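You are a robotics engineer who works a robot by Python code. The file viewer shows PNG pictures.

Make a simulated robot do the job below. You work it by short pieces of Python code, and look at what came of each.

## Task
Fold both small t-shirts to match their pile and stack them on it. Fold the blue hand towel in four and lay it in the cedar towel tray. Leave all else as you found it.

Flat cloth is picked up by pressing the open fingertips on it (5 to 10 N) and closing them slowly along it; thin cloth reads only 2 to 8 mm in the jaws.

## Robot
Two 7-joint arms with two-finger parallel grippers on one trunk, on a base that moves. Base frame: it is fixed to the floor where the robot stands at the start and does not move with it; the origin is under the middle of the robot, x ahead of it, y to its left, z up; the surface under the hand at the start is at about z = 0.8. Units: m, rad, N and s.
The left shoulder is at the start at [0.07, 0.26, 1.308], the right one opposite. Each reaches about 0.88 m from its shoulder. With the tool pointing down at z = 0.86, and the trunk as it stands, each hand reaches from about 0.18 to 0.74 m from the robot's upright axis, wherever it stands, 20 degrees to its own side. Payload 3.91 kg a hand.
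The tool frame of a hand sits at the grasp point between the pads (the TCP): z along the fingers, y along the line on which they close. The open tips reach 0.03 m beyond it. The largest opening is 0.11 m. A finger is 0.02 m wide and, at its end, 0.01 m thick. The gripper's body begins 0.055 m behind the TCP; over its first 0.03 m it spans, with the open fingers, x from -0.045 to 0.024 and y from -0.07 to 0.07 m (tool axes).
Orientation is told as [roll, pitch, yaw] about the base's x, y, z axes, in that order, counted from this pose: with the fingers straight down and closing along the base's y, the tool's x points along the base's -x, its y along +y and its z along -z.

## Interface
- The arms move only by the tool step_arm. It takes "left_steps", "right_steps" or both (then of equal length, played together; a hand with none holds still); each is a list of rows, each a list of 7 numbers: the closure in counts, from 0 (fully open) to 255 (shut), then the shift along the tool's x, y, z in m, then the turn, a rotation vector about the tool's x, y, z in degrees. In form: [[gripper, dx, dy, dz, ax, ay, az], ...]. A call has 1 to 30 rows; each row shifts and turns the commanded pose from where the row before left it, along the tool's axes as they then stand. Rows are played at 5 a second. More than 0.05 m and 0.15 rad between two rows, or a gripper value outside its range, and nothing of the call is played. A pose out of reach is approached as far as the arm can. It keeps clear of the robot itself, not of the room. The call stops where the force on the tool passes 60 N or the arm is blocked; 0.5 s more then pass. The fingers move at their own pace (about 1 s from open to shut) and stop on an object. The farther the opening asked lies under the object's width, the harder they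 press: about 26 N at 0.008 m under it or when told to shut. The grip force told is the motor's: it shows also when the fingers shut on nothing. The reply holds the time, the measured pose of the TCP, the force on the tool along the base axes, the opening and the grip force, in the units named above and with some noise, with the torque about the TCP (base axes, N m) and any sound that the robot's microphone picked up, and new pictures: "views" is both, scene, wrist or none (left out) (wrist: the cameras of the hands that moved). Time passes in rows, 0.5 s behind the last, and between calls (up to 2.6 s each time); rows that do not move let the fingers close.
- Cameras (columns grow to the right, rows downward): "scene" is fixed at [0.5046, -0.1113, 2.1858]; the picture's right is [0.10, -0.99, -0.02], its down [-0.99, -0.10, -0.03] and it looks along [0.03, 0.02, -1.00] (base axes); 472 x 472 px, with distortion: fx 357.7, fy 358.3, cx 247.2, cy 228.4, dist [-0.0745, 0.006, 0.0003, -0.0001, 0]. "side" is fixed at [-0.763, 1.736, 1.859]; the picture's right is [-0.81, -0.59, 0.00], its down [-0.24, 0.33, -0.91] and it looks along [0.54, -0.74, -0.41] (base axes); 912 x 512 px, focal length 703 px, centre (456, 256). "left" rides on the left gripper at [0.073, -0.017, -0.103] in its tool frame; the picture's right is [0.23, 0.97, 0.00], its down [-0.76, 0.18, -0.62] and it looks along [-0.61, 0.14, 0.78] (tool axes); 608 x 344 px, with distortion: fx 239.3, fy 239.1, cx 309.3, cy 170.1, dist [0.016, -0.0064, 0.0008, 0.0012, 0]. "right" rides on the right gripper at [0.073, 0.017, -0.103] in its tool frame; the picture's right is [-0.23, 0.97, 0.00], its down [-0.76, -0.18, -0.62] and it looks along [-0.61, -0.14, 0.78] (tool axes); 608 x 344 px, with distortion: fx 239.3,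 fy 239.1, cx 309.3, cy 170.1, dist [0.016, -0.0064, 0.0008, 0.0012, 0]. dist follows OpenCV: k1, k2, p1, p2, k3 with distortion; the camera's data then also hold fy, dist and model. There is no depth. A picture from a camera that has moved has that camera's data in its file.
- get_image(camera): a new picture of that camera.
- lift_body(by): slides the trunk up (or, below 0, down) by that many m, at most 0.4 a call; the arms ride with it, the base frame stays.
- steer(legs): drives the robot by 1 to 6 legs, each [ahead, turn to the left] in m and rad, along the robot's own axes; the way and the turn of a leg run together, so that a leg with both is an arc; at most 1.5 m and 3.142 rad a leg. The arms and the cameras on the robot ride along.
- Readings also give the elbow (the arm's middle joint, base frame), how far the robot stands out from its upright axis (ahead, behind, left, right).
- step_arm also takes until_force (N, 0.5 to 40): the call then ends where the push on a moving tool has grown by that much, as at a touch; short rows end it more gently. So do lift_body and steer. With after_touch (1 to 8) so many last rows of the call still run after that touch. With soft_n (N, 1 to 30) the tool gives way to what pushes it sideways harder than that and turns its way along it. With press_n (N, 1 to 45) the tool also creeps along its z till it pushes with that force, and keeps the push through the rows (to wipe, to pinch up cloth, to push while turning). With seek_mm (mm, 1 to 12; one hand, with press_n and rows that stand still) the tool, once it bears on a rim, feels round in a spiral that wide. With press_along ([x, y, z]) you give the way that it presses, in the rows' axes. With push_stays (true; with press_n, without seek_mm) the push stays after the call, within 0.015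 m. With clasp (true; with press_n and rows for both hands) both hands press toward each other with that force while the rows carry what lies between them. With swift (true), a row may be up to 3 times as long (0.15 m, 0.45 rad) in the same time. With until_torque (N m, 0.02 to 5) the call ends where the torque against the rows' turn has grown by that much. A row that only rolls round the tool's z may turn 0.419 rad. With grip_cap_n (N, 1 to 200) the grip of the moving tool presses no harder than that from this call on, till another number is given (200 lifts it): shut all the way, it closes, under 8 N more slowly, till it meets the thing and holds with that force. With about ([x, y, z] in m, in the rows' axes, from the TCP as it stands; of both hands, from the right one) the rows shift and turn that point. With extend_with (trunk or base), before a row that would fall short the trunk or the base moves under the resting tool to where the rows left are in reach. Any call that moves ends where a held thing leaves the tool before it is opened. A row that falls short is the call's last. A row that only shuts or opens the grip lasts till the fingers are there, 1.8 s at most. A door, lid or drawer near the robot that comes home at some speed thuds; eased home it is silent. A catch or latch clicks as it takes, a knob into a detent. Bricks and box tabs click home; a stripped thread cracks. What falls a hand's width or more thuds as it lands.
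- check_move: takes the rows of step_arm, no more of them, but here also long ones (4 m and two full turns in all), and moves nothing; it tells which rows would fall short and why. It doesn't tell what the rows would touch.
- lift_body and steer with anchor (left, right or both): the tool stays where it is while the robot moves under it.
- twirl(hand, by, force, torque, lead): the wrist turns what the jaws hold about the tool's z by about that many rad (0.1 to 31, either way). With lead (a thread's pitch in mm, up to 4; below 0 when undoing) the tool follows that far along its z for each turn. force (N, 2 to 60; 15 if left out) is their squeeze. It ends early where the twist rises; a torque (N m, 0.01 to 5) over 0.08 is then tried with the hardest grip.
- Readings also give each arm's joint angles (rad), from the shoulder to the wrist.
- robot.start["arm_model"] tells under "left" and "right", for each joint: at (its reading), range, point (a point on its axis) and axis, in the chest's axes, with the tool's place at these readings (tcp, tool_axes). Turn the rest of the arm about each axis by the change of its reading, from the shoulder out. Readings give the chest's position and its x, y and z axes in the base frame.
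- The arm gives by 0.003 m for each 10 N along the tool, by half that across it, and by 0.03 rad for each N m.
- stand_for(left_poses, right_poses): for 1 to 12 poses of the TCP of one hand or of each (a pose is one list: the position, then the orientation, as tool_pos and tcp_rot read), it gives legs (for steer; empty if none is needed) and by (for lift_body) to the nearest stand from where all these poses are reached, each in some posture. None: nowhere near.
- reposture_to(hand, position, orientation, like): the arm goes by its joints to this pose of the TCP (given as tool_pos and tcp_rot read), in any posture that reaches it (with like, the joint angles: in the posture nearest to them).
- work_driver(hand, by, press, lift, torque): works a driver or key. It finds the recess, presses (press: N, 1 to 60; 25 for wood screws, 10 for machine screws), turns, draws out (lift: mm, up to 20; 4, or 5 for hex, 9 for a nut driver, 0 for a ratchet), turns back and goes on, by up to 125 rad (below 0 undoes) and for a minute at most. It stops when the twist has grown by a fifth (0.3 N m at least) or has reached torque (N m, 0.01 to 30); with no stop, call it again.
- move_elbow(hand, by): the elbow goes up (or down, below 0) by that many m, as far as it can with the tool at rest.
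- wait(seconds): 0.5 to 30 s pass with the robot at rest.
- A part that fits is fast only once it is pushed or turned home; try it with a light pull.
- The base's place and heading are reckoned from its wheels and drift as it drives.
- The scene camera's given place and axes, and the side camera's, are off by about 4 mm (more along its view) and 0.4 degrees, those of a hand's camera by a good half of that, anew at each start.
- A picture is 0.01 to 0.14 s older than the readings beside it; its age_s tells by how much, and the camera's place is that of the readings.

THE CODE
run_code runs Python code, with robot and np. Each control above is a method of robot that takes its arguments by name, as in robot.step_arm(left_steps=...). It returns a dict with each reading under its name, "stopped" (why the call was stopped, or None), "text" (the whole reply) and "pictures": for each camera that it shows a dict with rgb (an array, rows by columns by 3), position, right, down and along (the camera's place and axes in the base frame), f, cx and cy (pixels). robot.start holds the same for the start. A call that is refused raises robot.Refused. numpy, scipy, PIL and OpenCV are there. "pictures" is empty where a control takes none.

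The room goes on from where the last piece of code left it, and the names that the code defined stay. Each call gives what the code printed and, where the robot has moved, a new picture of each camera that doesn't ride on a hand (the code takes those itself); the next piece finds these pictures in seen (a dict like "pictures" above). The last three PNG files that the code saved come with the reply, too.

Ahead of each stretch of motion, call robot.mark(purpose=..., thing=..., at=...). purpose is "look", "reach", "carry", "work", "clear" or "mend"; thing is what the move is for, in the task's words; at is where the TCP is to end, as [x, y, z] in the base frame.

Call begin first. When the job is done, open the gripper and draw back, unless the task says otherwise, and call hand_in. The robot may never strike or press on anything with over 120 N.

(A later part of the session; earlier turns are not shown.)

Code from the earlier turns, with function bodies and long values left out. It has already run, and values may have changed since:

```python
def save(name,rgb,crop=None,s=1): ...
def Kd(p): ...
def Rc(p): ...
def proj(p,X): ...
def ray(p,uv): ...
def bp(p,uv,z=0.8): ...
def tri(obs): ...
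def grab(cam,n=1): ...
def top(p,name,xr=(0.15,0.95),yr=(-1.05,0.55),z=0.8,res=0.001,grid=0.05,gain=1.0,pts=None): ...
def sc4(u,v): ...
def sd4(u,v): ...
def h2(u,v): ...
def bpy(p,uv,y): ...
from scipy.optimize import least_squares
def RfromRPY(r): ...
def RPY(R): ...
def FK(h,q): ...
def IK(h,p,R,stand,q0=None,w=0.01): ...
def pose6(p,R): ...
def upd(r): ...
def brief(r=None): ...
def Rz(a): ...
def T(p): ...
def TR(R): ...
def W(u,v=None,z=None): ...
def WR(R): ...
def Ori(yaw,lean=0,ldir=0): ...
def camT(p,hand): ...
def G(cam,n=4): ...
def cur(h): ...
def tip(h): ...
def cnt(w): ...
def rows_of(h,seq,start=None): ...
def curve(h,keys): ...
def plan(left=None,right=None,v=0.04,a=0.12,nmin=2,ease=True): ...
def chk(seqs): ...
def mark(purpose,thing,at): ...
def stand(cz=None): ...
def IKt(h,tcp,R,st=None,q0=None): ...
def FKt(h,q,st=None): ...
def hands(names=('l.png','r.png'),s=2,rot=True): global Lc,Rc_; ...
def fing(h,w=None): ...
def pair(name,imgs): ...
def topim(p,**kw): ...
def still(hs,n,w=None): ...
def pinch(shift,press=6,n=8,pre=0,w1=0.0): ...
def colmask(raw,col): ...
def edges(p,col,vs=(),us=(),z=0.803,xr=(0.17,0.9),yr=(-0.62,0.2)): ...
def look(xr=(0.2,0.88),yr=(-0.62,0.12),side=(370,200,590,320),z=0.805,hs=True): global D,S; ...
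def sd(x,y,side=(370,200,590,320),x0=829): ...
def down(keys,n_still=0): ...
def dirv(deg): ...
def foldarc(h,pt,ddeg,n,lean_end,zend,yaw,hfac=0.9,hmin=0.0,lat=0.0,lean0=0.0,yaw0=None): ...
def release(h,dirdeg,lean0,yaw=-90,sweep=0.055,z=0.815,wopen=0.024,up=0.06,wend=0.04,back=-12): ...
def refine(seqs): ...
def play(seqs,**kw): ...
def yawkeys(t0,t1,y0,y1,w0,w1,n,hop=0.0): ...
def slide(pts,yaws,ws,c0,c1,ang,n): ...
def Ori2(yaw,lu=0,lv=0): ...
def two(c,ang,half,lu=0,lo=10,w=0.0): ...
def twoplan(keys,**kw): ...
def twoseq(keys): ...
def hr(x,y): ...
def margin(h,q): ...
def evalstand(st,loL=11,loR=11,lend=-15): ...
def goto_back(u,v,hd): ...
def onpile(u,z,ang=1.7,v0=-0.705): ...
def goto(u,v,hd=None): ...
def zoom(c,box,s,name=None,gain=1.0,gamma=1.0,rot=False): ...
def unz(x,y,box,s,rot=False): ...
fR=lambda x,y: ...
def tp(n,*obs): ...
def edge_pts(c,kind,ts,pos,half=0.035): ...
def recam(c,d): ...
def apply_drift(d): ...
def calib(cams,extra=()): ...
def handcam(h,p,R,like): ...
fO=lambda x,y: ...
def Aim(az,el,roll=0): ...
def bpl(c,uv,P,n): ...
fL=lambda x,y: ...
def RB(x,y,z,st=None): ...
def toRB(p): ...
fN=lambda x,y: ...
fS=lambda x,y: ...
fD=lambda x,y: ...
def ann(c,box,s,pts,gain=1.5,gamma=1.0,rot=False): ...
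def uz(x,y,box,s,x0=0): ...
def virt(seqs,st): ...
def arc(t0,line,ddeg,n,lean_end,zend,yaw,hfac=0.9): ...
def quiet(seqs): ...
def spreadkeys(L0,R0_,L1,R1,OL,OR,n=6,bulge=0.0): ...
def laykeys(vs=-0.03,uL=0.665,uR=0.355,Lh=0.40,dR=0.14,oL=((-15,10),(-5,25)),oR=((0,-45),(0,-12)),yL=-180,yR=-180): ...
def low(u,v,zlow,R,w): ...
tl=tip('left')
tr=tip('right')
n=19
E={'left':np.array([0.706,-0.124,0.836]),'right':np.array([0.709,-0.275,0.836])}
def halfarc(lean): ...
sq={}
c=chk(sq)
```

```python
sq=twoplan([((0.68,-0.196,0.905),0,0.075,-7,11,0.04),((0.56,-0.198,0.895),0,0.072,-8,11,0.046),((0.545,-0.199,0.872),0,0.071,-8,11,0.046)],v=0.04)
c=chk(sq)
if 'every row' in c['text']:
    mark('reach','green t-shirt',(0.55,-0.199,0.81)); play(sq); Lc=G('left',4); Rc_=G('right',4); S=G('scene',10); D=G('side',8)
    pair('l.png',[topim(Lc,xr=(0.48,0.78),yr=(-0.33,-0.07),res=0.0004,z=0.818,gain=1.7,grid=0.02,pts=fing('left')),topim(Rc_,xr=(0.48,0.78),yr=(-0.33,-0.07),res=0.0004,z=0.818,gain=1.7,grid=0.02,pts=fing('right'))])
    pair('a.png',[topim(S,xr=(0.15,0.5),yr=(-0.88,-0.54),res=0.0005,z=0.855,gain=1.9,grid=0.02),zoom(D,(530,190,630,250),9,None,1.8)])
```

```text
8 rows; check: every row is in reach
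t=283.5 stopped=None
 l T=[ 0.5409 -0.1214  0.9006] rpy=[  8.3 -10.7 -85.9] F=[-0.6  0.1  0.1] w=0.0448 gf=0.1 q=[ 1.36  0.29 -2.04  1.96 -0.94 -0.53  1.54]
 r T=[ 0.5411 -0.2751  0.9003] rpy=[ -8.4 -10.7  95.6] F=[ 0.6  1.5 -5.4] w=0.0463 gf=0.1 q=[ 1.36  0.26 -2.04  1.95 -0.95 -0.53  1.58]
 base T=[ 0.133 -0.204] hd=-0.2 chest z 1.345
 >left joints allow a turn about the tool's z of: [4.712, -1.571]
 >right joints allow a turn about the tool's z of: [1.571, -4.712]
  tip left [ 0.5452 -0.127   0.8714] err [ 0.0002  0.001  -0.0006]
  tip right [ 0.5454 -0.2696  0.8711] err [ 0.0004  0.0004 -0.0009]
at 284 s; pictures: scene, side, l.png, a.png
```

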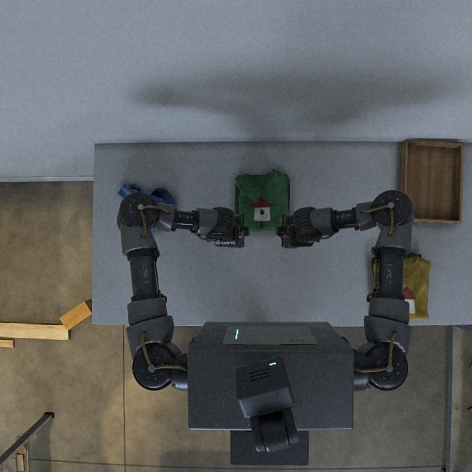

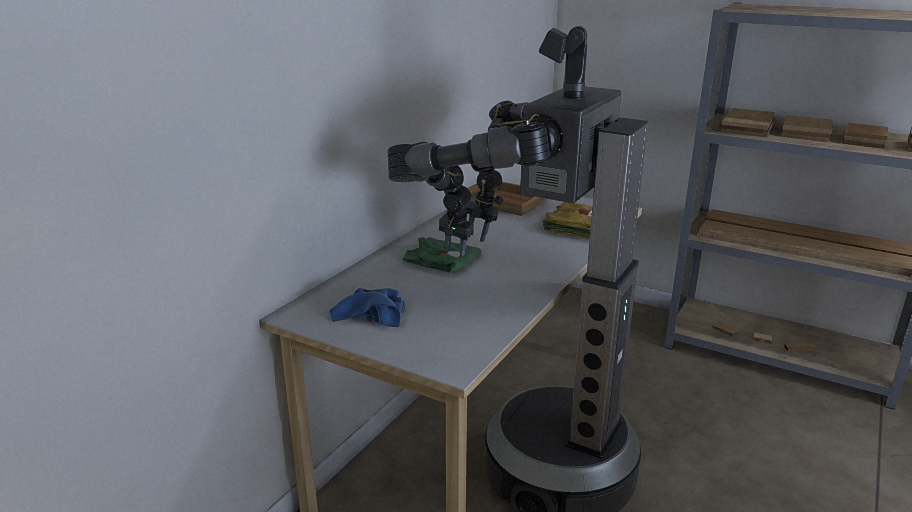

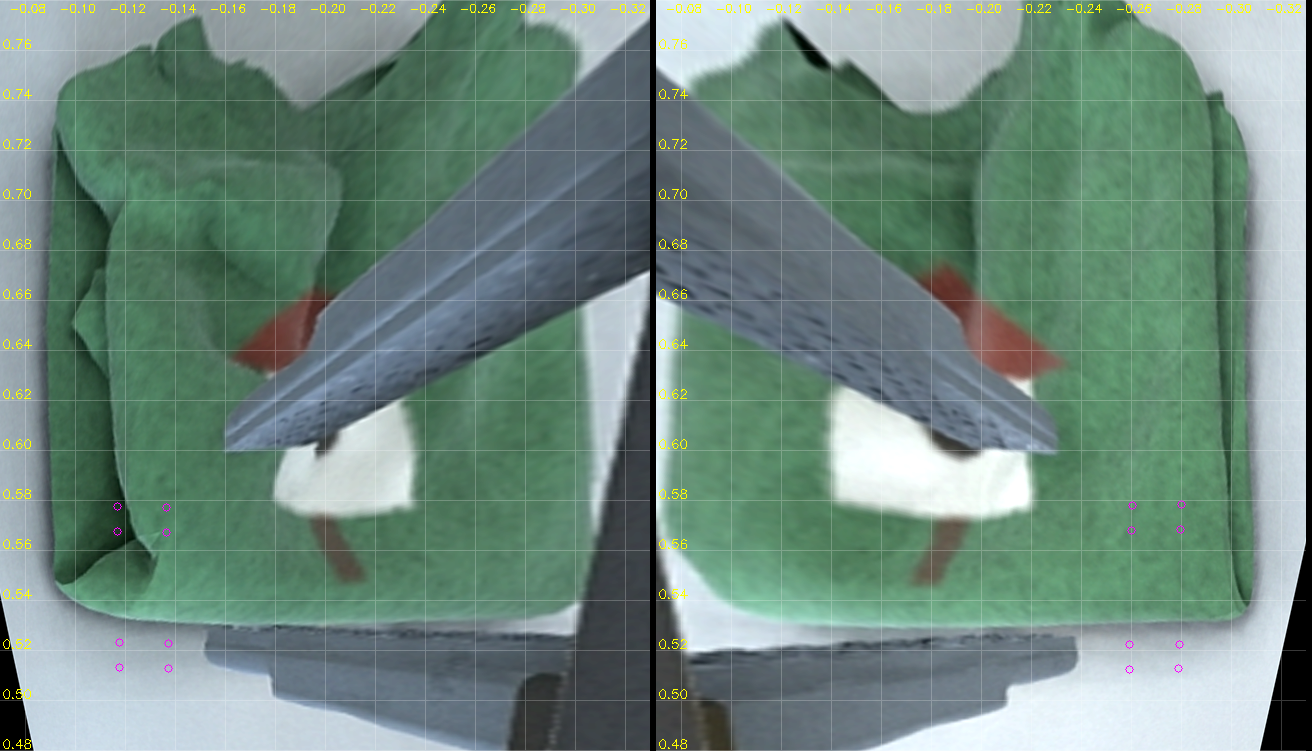

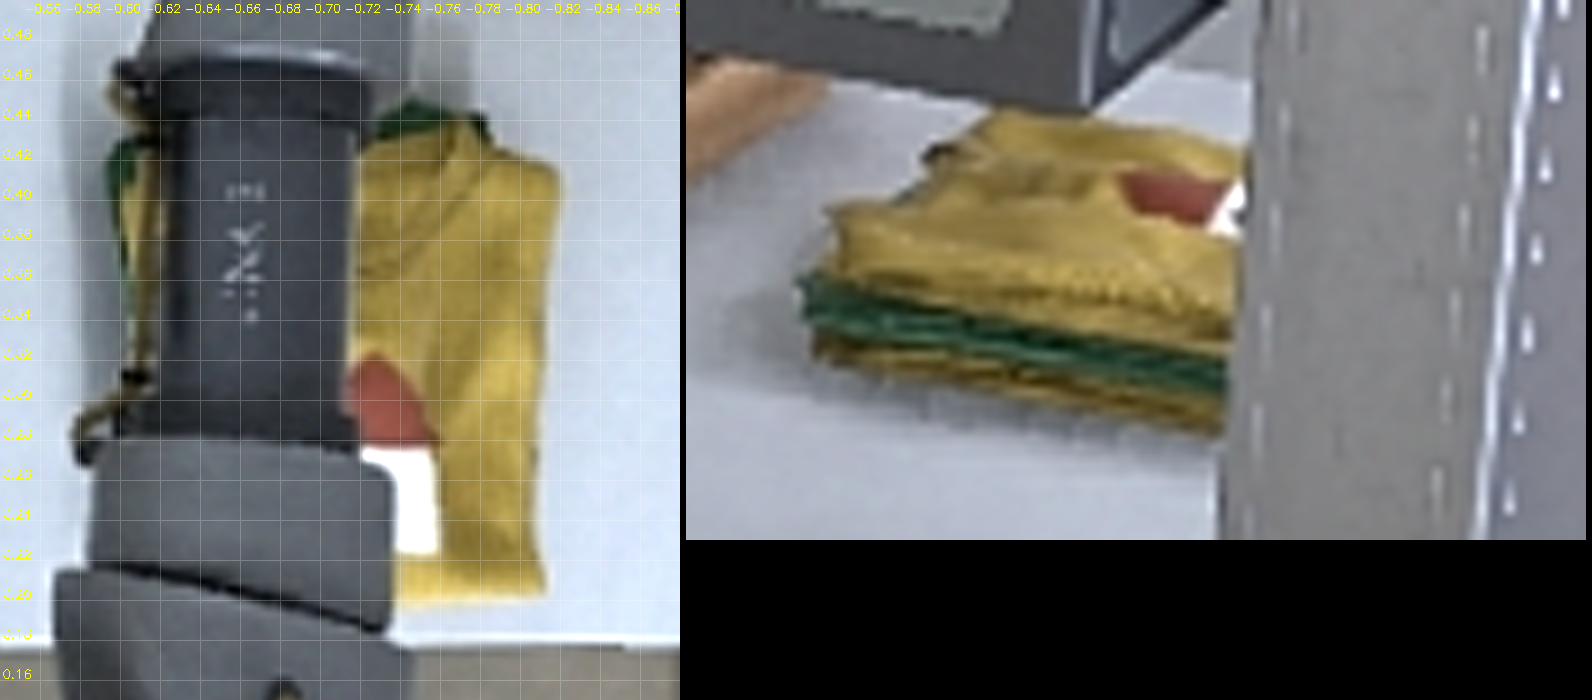

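```python
sq=twoplan([((0.549,-0.202,0.84),0,0.069,-8,12,0.046),((0.552,-0.202,0.814),0,0.069,-8,12,0.046)],v=0.02)
c=chk(sq)
if 'every row' in c['text']:
    play(sq)
    pinch({'left':(0.017,0,0),'right':(0.017,0,0)},press=3.5,n=8,pre=5)
    Lc=G('left',3); Rc_=G('right',3)
    pair('a.png',[zoom(Lc,(120,130,440,344),2.8,None,1.7,rot=True),zoom(Rc_,(170,130,490,344),2.8,None,1.7,rot=True)])
```

```text
5 rows; check: every row is in reach
t=285.0 stopped=None
 l T=[ 0.5472 -0.1277  0.8435] rpy=[  8.2 -12.  -85.9] F=[-0.9  0.3  0.9] w=0.0448 gf=0.3 q=[ 1.24  0.29 -2.06  1.8  -0.8  -0.54  1.34]
 r T=[ 0.5468 -0.2771  0.843 ] rpy=[ -8.1 -11.8  96.1] F=[ 0.8  1.5 -4.8] w=0.0463 gf=0.0 q=[ 1.24  0.28 -2.06  1.79 -0.81 -0.54  1.36]
 base T=[ 0.133 -0.204] hd=-0.2 chest z 1.345
 >left joints allow a turn about the tool's z of: [4.538, -1.92]
 >right joints allow a turn about the tool's z of: [1.92, -4.538]
  tip left [ 0.5514 -0.1339  0.8145] err [-0.0006 -0.0009  0.0005]
  tip right [ 0.5509 -0.271   0.8139] err [-0.0011  0.     -0.0001]
t=288.0 stopped=None
 l T=[ 0.5634 -0.1289  0.8412] rpy=[  8.  -12.2 -85.9] F=[-1.5 -0.3  2.4] w=0.0083 gf=11.7 q=[ 1.24  0.29 -2.04  1.74 -0.79 -0.49  1.3 ]
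 r T=[ 0.5641 -0.2744  0.8373] rpy=[ -8.  -12.1  96.3] F=[-1.2  1.4  3.5] w=0.0079 gf=23.2 q=[ 1.23  0.28 -2.05  1.72 -0.79 -0.49  1.3 ]
 base T=[ 0.133 -0.204] hd=-0.2 chest z 1.345
 >left joints allow a turn about the tool's z of: [4.538, -1.92]
 >right joints allow a turn about the tool's z of: [1.92, -4.538]
[array([ 0.5675, -0.1353,  0.8122]), array([ 0.5681, -0.2681,  0.8083])]
at 288 s; pictures: scene, side, a.png
```

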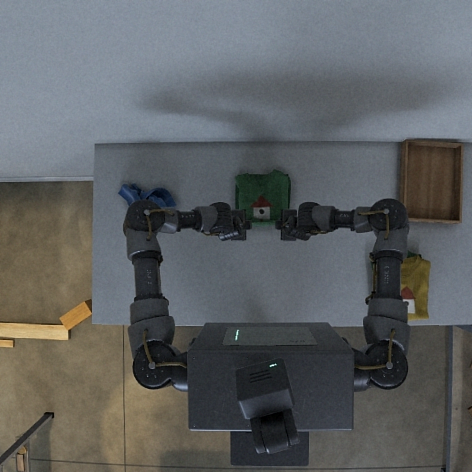

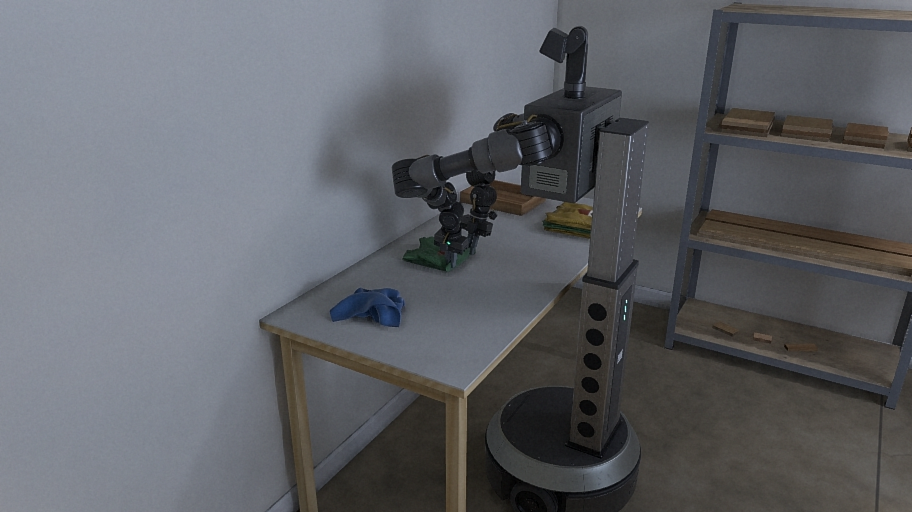

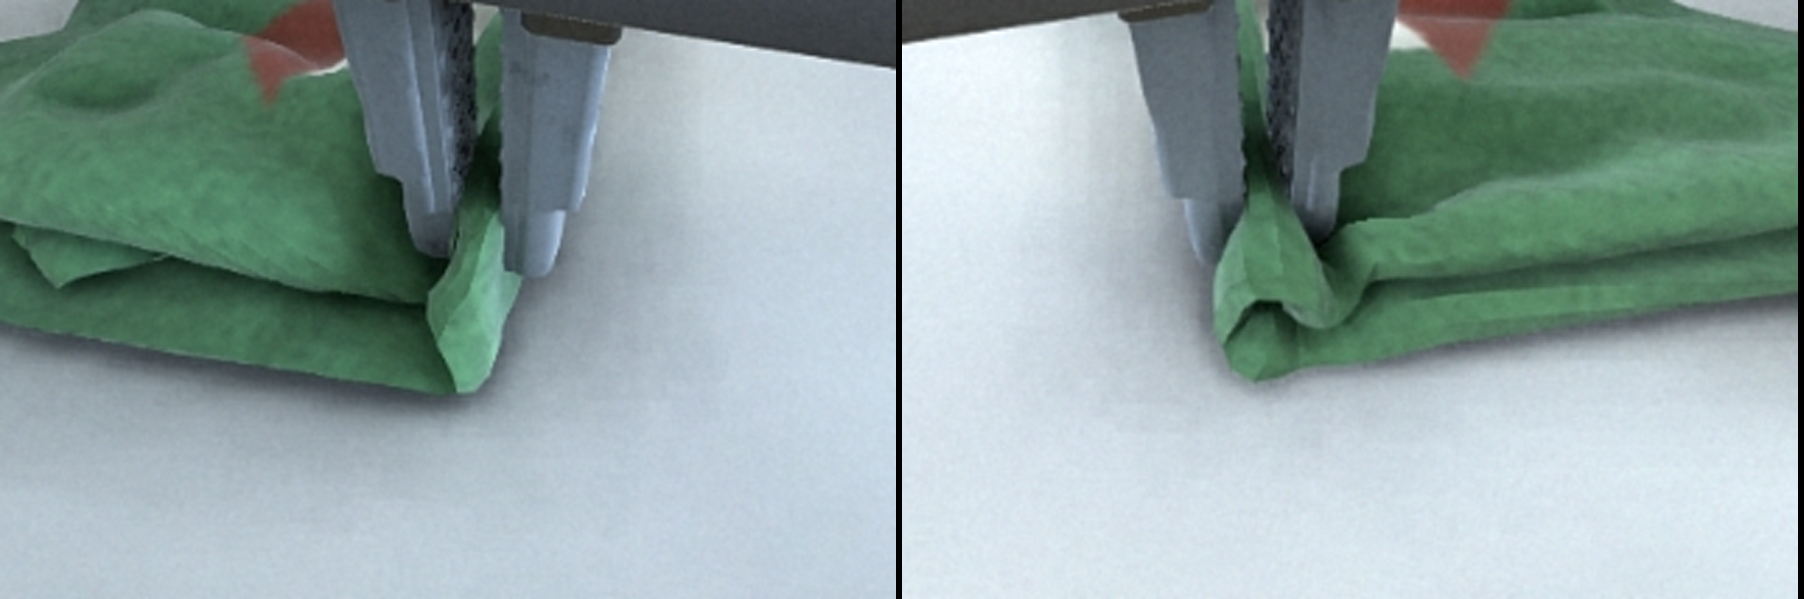

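```python
stP=(-0.10,-0.46,-30.0); s0=stand()
tgt=np.array([0.445,-0.703,1.105]); rel=Rz(np.radians(-stP[2]))@(tgt-[stP[0],stP[1],0]); cE=RB(*rel); angE=2-stP[2]+s0[2]; print(cE,angE)
hf=0.0668
sq=twoplan([((0.575,-0.202,0.85),0,hf,-8,12.5,0),((0.615,-0.202,0.935),0,hf,-8,12.5,0),((0.68,-0.198,1.02),3,hf,-8,12.5,0),((0.71,-0.18,1.075),16,hf,-8,12.5,0),(cE,angE,hf,-8,12.5,0)],v=0.03,a=0.1)
c=chk(sq)
if 'every row' in c['text']:
    mark('carry','green t-shirt',(0.23,-0.705,0.89)); play(sq)
    D=G('side',4); pair('a.png',[zoom(D,(360,120,560,300),4.5,None,1.7)])
th=np.radians(60); 
s0=stand(); h0=np.radians(s0[2])
def land(s,th,b):
    p=np.array(s0[:2])-s/th*np.array([np.sin(h0+th)-np.sin(h0),-np.cos(h0+th)+np.cos(h0)]); return p-b*np.array([np.cos(h0+th),np.sin(h0+th)])
sol=least_squares(lambda x:land(0.15,x[0],x[1])-np.array(stP[:2]),[th,0.2]).x; print(np.degrees(sol[0]),sol[1])
legs=[[-0.15,float(sol[0])],[-float(sol[1]),0.0],[0.0,float(np.radians(stP[2])-h0-sol[0])]]; print(legs)
```

```text
[ 0.72585811 -0.13624052  1.105     ] 32.50268933705588
16 rows; check: every row is in reach
t=291.7 stopped=None
 l T=[ 0.6842 -0.0763  1.1327] rpy=[  8.1 -12.5 -53.5] F=[-0.3 -0.2 -0.4] w=0.0081 gf=11.0 q=[ 1.85  0.39 -1.84  1.84 -1.21 -0.02  2.02]
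 r T=[ 0.7634 -0.2004  1.1304] rpy=[ -8.1 -12.2 127.9] F=[ 0.8  1.8 -6.8] w=0.0074 gf=22.0 q=[ 1.8  -0.02 -1.96  1.04 -1.08  0.5   0.63]
 base T=[ 0.133 -0.204] hd=-0.2 chest z 1.345
 >left joints allow a turn about the tool's z of: [5.236, -1.047]
 >right joints allow a turn about the tool's z of: [2.618, -4.014]
  tip left [ 0.6912 -0.0796  1.1037] err [ 0.0012  0.0003 -0.0013]
  tip right [ 0.7635 -0.1929  1.1014] err [ 0.0018 -0.0003 -0.0036]
59.02046226630387 0.21436069366067012
[[-0.15, 1.030101392596077], [-0.21436069366067012, 0.0], [0.0, -1.5624737522406682]]
at 292 s; pictures: scene, side, a.png
```

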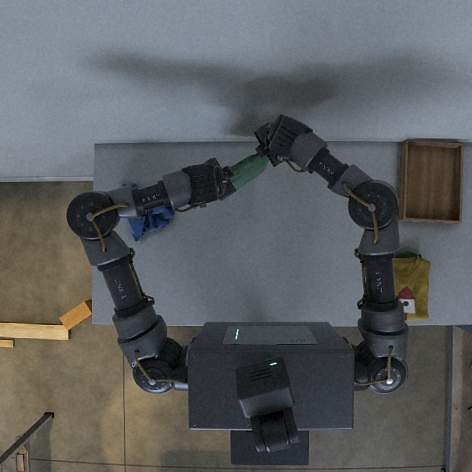

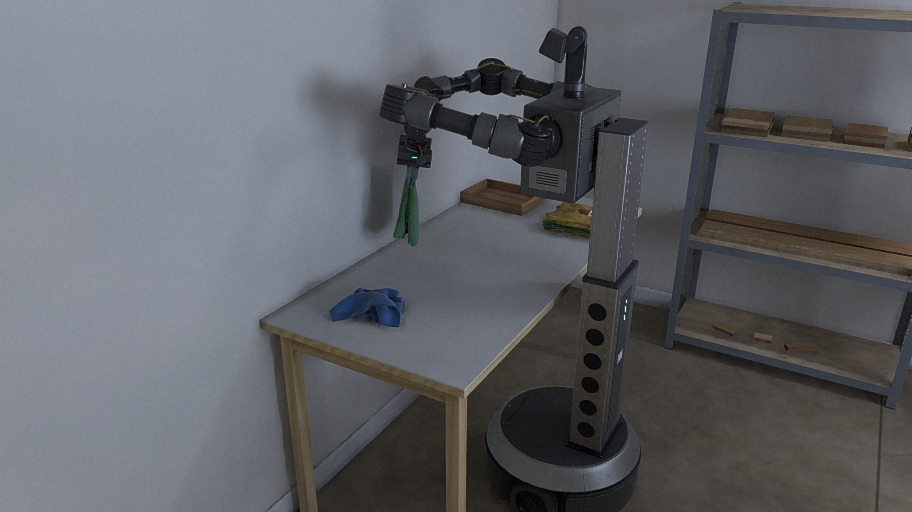

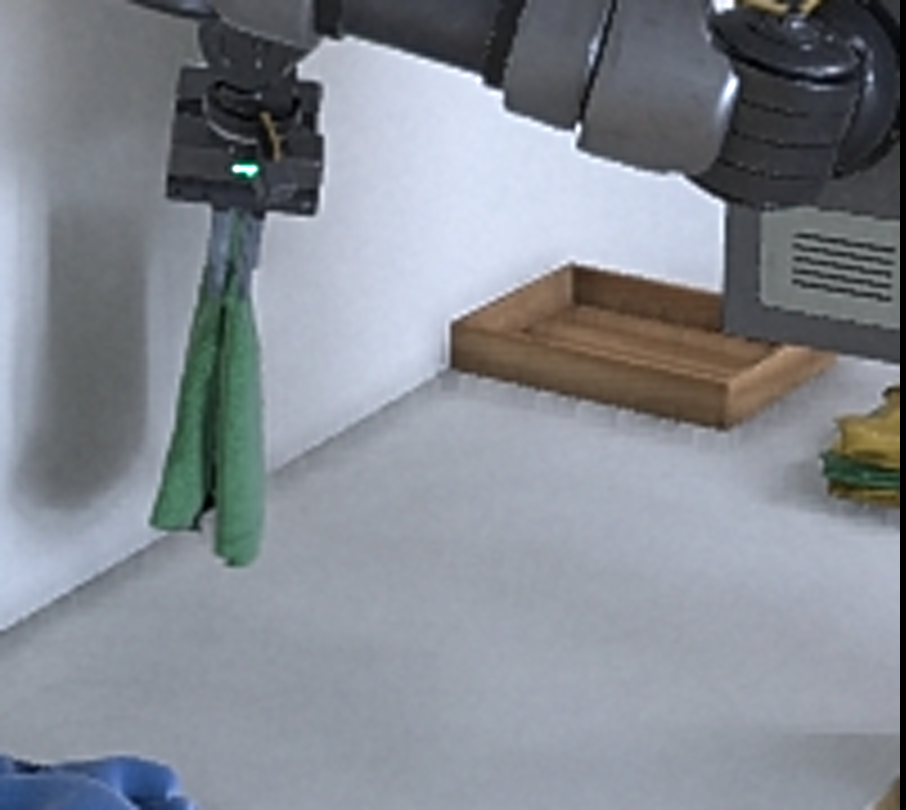

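```python
r_=ray(D,(413.3,245.6))[0]; p=D['position']; print([(p+r_*(v-p[1])/r_[1]).round(3).tolist() for v in (-0.03,-0.05,-0.07)])
zb=(p+r_*(-0.055-p[1])/r_[1])[2]
if zb>0.882:
    r=upd(robot.steer(legs=legs)); brief(r)
    Lc=G('left',4); Rc_=G('right',4); S=G('scene',10); D=G('side',8); d=calib([Lc,Rc_])
    hands()
    pair('a.png',[topim(S,xr=(0.1,0.6),yr=(-0.95,-0.45),res=0.0007,z=0.855,gain=1.9,grid=0.05),zoom(D,(490,120,650,250),5.5,None,1.8)])
```

```text
[[0.652, -0.03, 0.905], [0.666, -0.05, 0.894], [0.679, -0.07, 0.884]]
t=301.8 stopped=None
 l T=[ 0.4417 -0.6225  1.1323] rpy=[  8.  -12.5 -83.5] F=[-0.4 -0.2 -0.1] w=0.0077 gf=10.4 q=[ 1.85  0.39 -1.84  1.84 -1.21 -0.02  2.02]
 r T=[ 0.4479 -0.7696  1.13  ] rpy=[ -8.1 -12.3  98. ] F=[ 1.5  1.5 -6.6] w=0.0070 gf=21.3 q=[ 1.8  -0.02 -1.96  1.04 -1.08  0.51  0.62]
 base T=[-0.102 -0.458] hd=-30.3 chest z 1.345
drift [-0.0046  0.    ] -0.11 24 0 0.0003
at 304 s; pictures: scene, side, l.png, r.png, a.png
```

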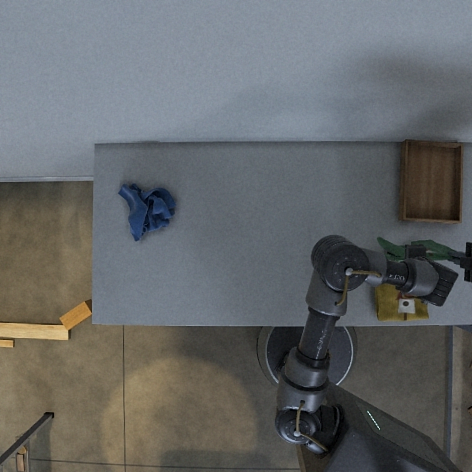

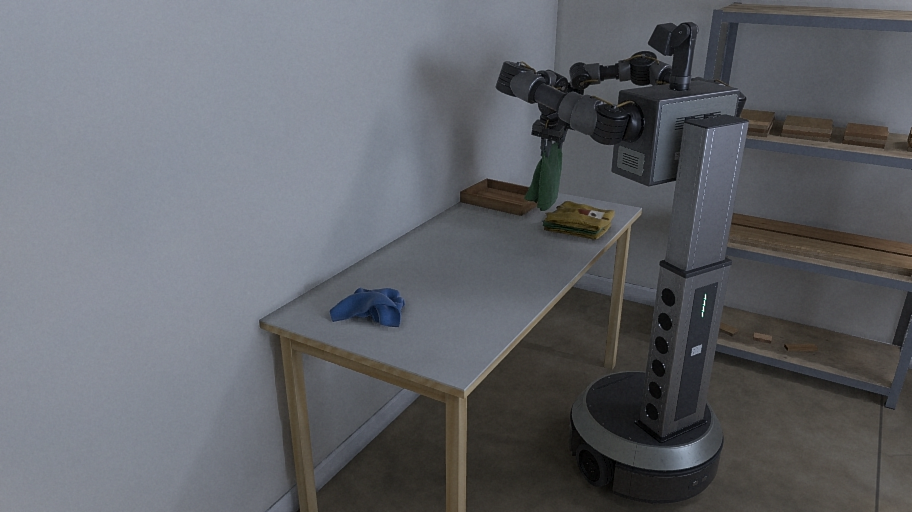

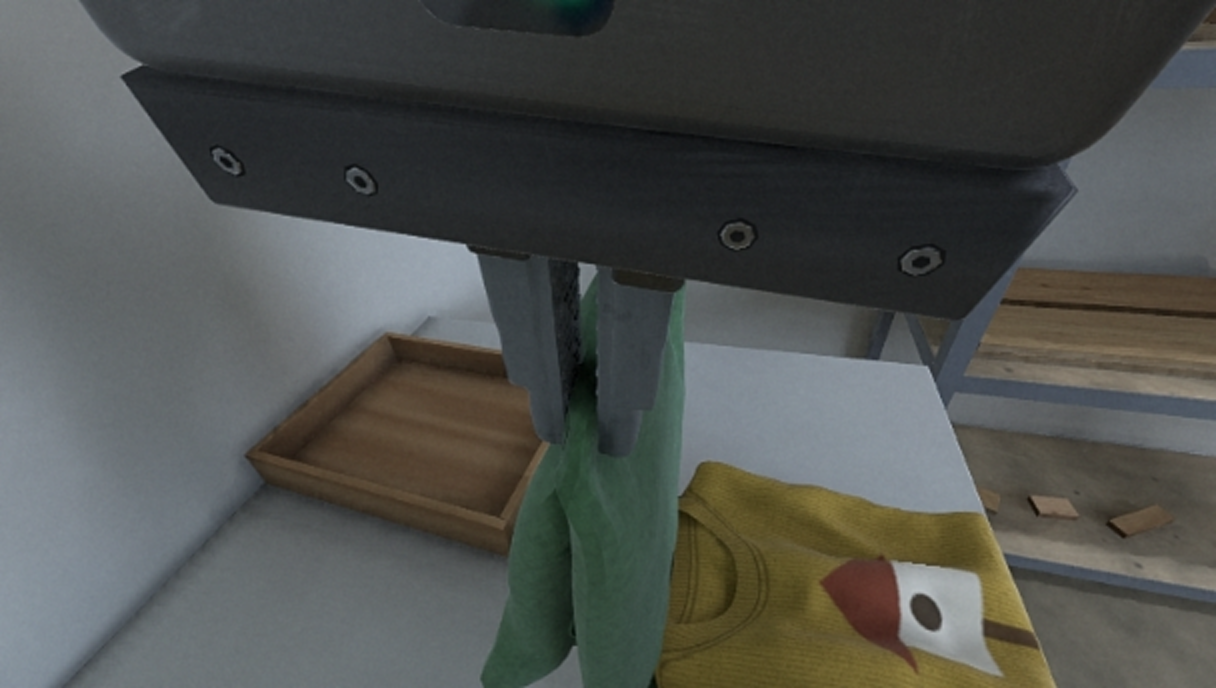

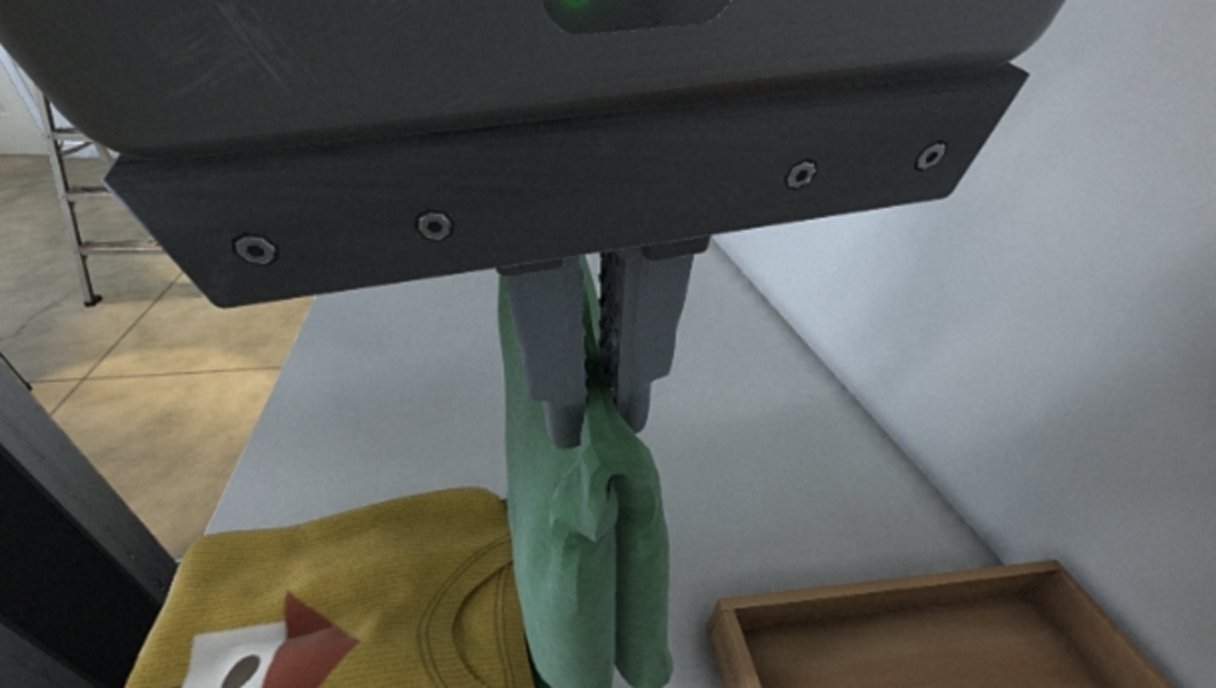

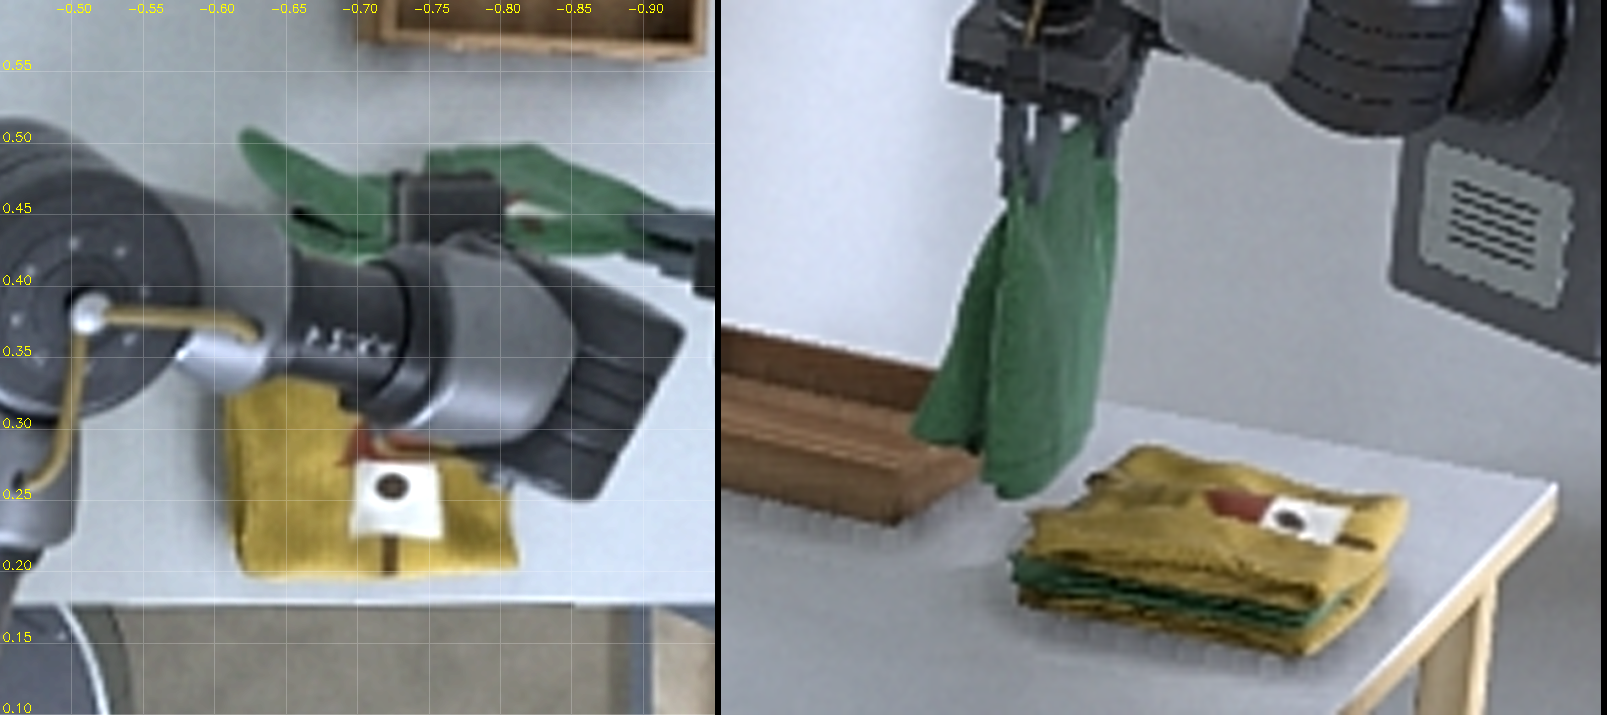

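```python
a=tp('hole',(Lc,hr(927,611)),(Rc_,hr(247,670))); b=tp('apex',(Lc,hr(822,584)),(Rc_,hr(358,641)))
tp('hole S',(S,proj(S,np.array([0.259,-0.725,0.855]))),(D,uz(1291,519,(490,120),5.5,721)))
print(tip('left'),tip('right'))
pair('a.png',[topim(Lc,xr=(0.15,0.52),yr=(-0.86,-0.54),res=0.0005,z=0.862,gain=1.7,grid=0.02),topim(Rc_,xr=(0.15,0.52),yr=(-0.86,-0.54),res=0.0005,z=0.862,gain=1.7,grid=0.02)])
```

```text
hole [ 0.267 -0.72   0.868] [[1.1, 0.0], [1.2, -0.1]]
apex [ 0.33  -0.719  0.876] [[-0.1, -0.0], [-0.1, 0.0]]
hole S [ 0.26  -0.72   0.868] [[0.3, 0.5], [-0.5, 0.1]]
[ 0.44607011 -0.62880419  1.10329661] [ 0.45180453 -0.76304558  1.10098157]
at 304 s; pictures: a.png
```

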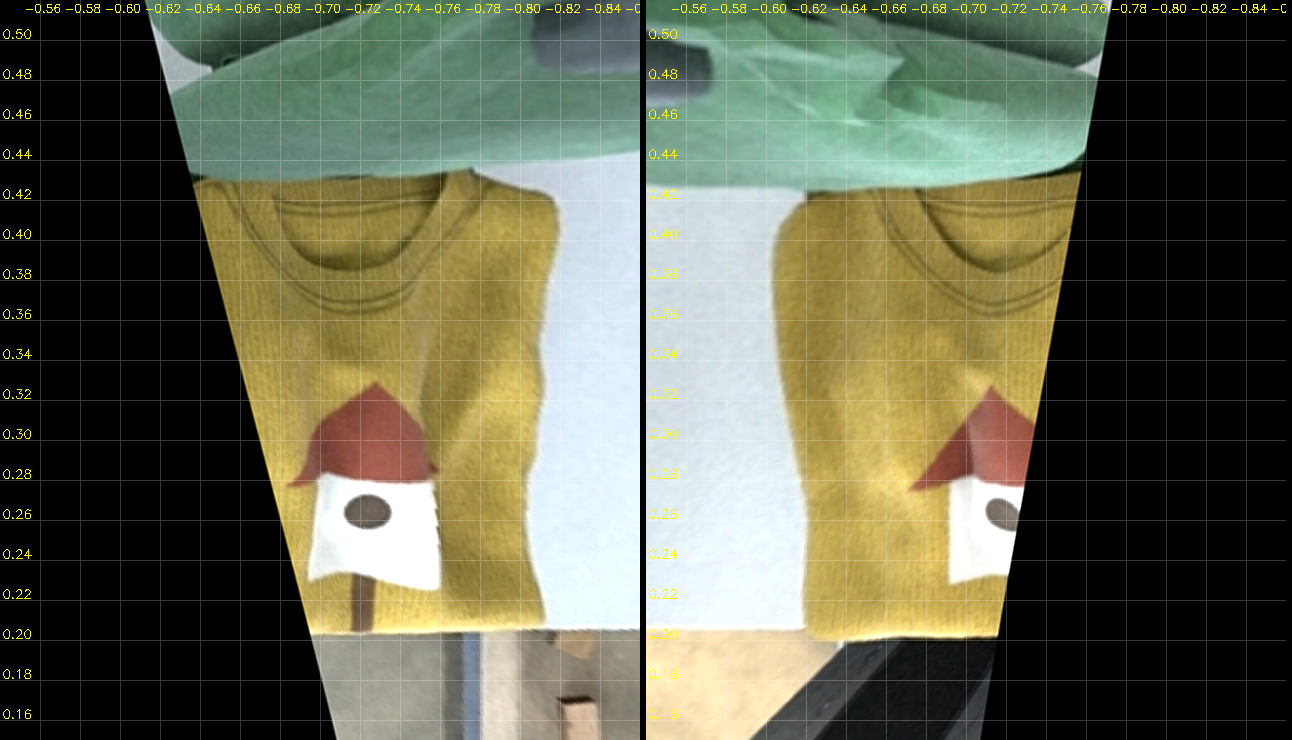

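```python
v0=-0.711; ang=1.5
def op(u,z): return (u,v0+(u-0.32)*np.tan(np.radians(ang)),z)
keys=[(op(0.432,1.094),ang,hf,-8,12.5,0),(op(0.412,1.072),ang,hf,-9,12.5,0),(op(0.37,1.05),ang,hf,-11,12.5,0),(op(0.315,1.015),ang,hf,-14,12.5,0),(op(0.27,0.97),ang,hf,-17,12.5,0),(op(0.243,0.928),ang,hf,-20,12.5,0),(op(0.232,0.893),ang,hf,-21,12.5,0)]
sq=twoplan(keys,v=0.02); c=chk(sq)
if 'every row' in c['text']:
    mark('carry','green t-shirt',keys[-1][0]); play(sq)
    Lc=G('left',4); Rc_=G('right',4); S=G('scene',10); D=G('side',8); hands()
    pair('a.png',[topim(S,xr=(0.1,0.6),yr=(-0.95,-0.45),res=0.0007,z=0.875,gain=1.9,grid=0.05),zoom(D,(520,160,640,250),7.5,None,1.8)])
```

```text
18 rows; check: every row is in reach
t=307.8 stopped=None
 l T=[ 0.2187 -0.6405  0.9205] rpy=[ 21.3 -12.3 -85.9] F=[-0.1  0.   0.7] w=0.0077 gf=10.0 q=[ 1.48 -0.33 -2.24  1.96 -1.32 -0.64  2.92]
 r T=[ 0.2224 -0.7875  0.9209] rpy=[-21.3 -12.2  98.9] F=[ 1.2  1.1 -5.7] w=0.0070 gf=21.2 q=[ 1.36  0.57 -2.    2.   -0.67 -0.47  0.64]
 base T=[-0.102 -0.458] hd=-30.3 chest z 1.345
 >left joints allow a turn about the tool's z of: [5.934, 0.0]
 >right joints allow a turn about the tool's z of: [2.443, -3.665]
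  tip left [ 0.2295 -0.6467  0.8932] err [-0.0007 -0.0001  0.0002]
  tip right [ 0.2329 -0.7809  0.8936] err [-0.0009 -0.0008  0.0006]
at 308 s; pictures: scene, side, l.png, r.png, a.png
```

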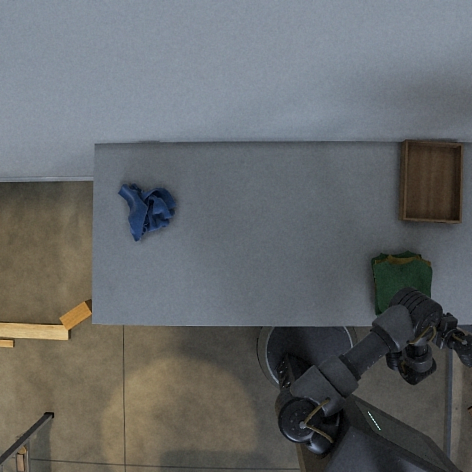

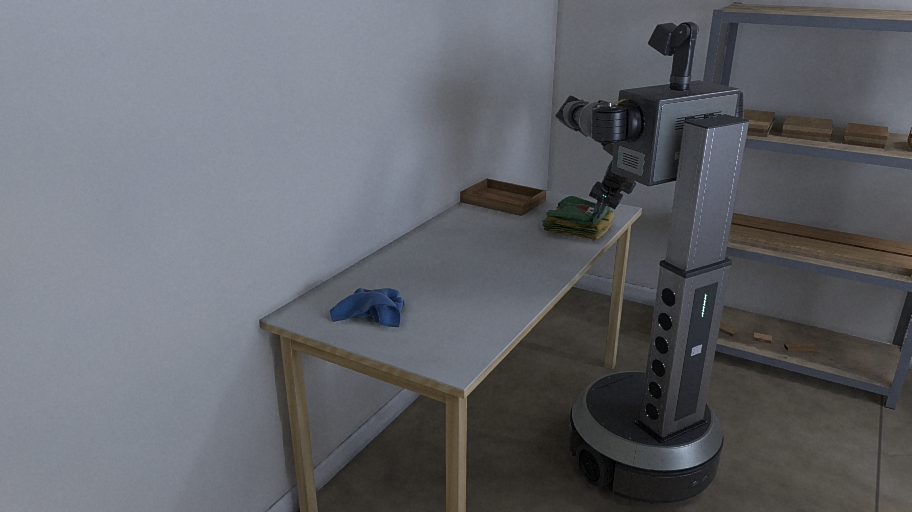

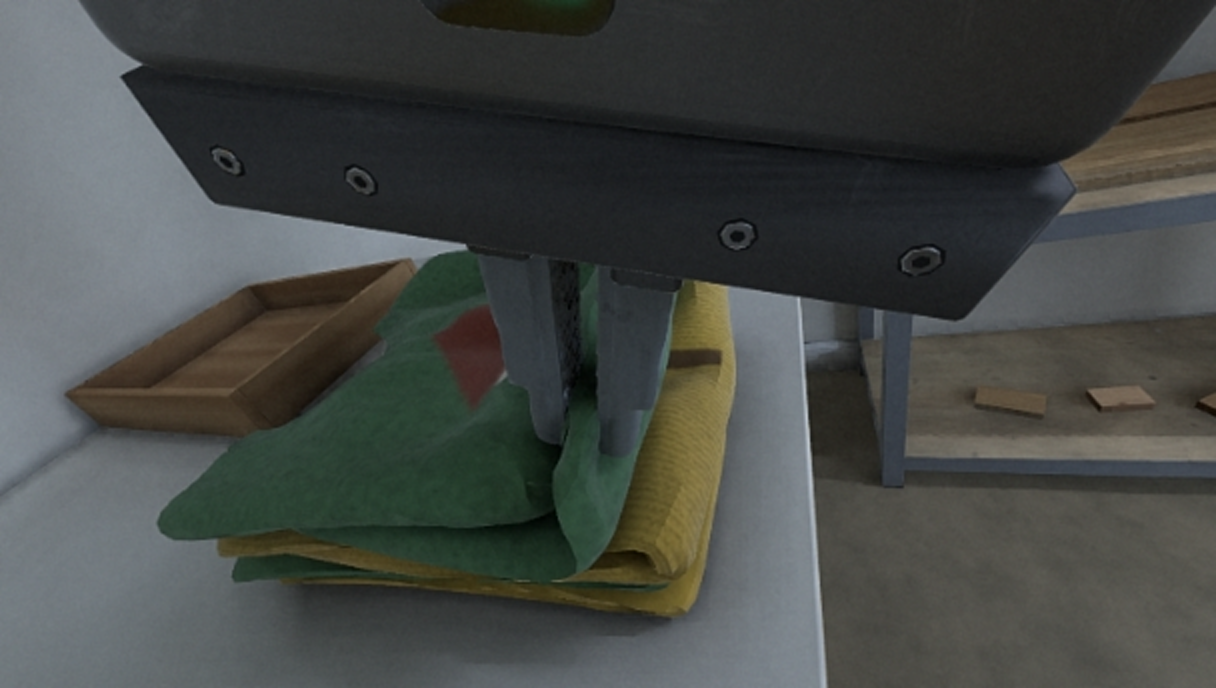

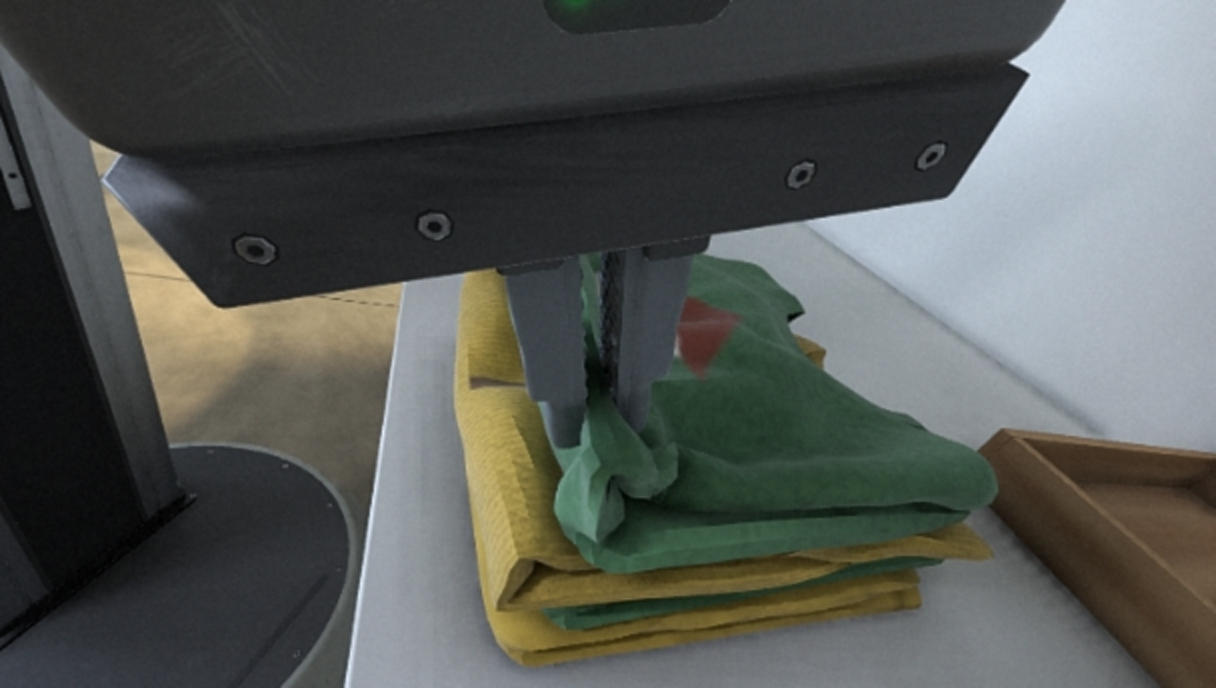

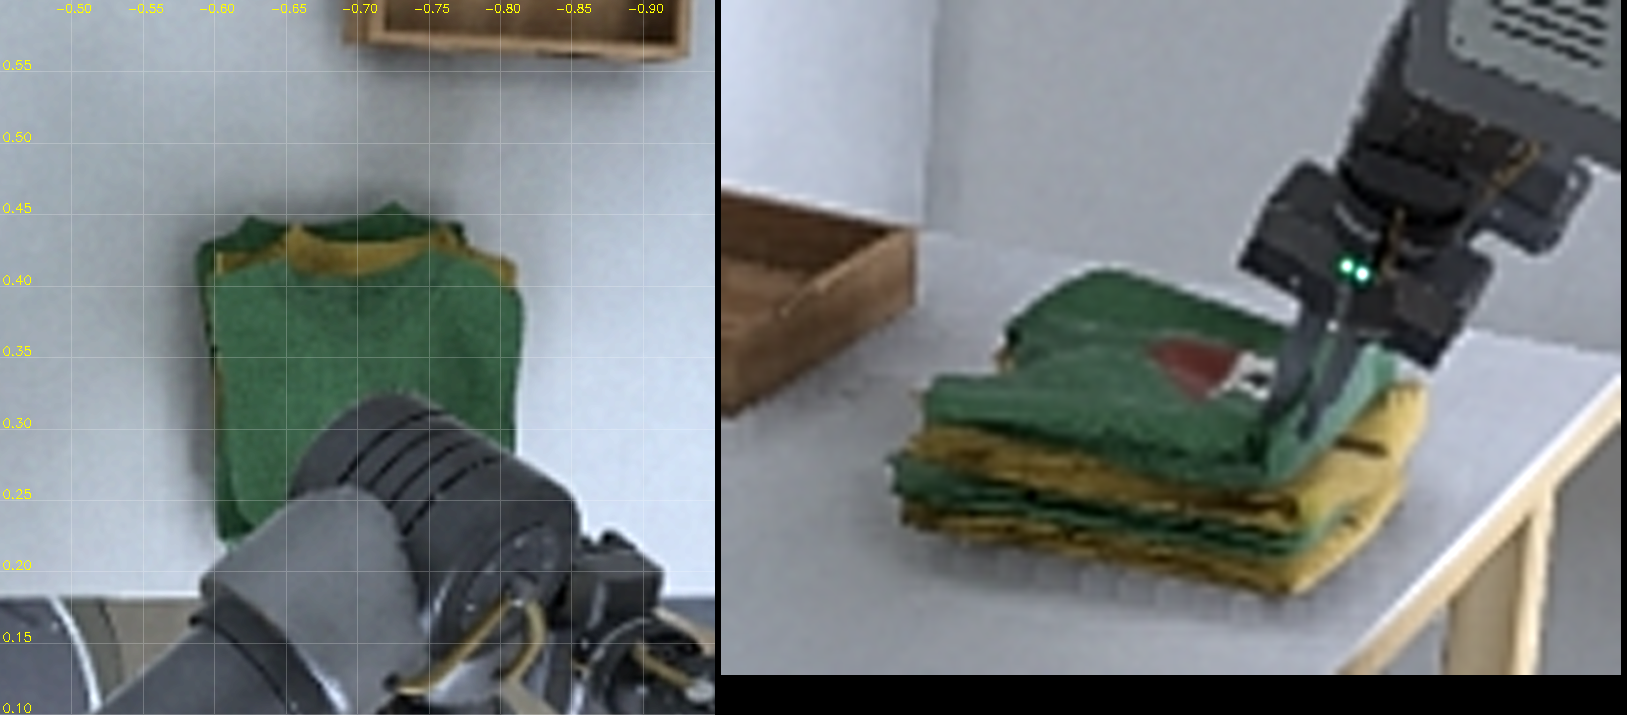

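```python
sq={}
for h,yw,sg in (('left',-90,1),('right',-270,-1)):
    t0=tip(h); out=[]
    prof=[(0.0,0.45,-19,0.896),(0.0,0.8,-16,0.897),(-0.003,1,-12,0.897),(-0.011,1,-8,0.897),(-0.021,1,-4,0.897),(-0.029,1,-1,0.899),(-0.032,1,0,0.915),(-0.028,1,0,0.945),(-0.015,1.1,0,0.975)]
    for du,o,l,z in prof:
        R=Rz(np.radians(1.5))@Ori2(yw,l,sg*12.5); w=max(0.03*o,0.014); y=-R[:,1]*np.sign(R[0,1])
        pu=t0+[du+0.003,0,0]; pu[2]=z; t=pu+y*w/2; out.append((t,R,w))
    sq[h]=out
c=chk(sq); print([x[0].round(3) for x in sq['left']])
if 'every row' in c['text']:
    mark('clear','green t-shirt',sq['left'][-1][0]); play(sq)
    Lc=G('left',4); Rc_=G('right',4); S=G('scene',10); D=G('side',8); hands()
    pair('a.png',[topim(S,xr=(0.1,0.6),yr=(-0.95,-0.45),res=0.0007,z=0.875,gain=1.9,grid=0.05),zoom(D,(520,160,640,250),7.5,None,1.8)])
```

```text
9 rows; check: every row is in reach
[array([ 0.226, -0.647,  0.894]), array([ 0.221, -0.647,  0.894]), array([ 0.215, -0.647,  0.894]), array([ 0.207, -0.647,  0.895]), array([ 0.197, -0.647,  0.896]), array([ 0.189, -0.647,  0.899]), array([ 0.186, -0.647,  0.915]), array([ 0.19 , -0.647,  0.945]), array([ 0.201, -0.647,  0.975])]
t=310.5 stopped=None
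 l T=[ 0.2004 -0.6411  1.0043] rpy=[  0.  -12.3 -83.6] F=[-0.6  0.5  0.2] w=0.0335 gf=0.0 q=[ 1.58 -0.02 -1.92  2.14 -1.17 -0.37  2.66]
 r T=[ 0.2042 -0.788   1.0044] rpy=[  0.  -12.5  96.4] F=[ 2.   1.2 -6.9] w=0.0331 gf=0.0 q=[ 1.61  0.45 -1.96  2.   -1.04  0.01  0.97]
 base T=[-0.102 -0.458] hd=-30.3 chest z 1.344
 >left joints allow a turn about the tool's z of: [5.76, -0.349]
 >right joints allow a turn about the tool's z of: [2.094, -4.014]
  tip left [ 0.2005 -0.6475  0.975 ] err [-0.0005 -0.0004 -0.    ]
  tip right [ 0.204  -0.7815  0.9751] err [-0.0004 -0.0002  0.0001]
at 310 s; pictures: scene, side, l.png, r.png, a.png
```

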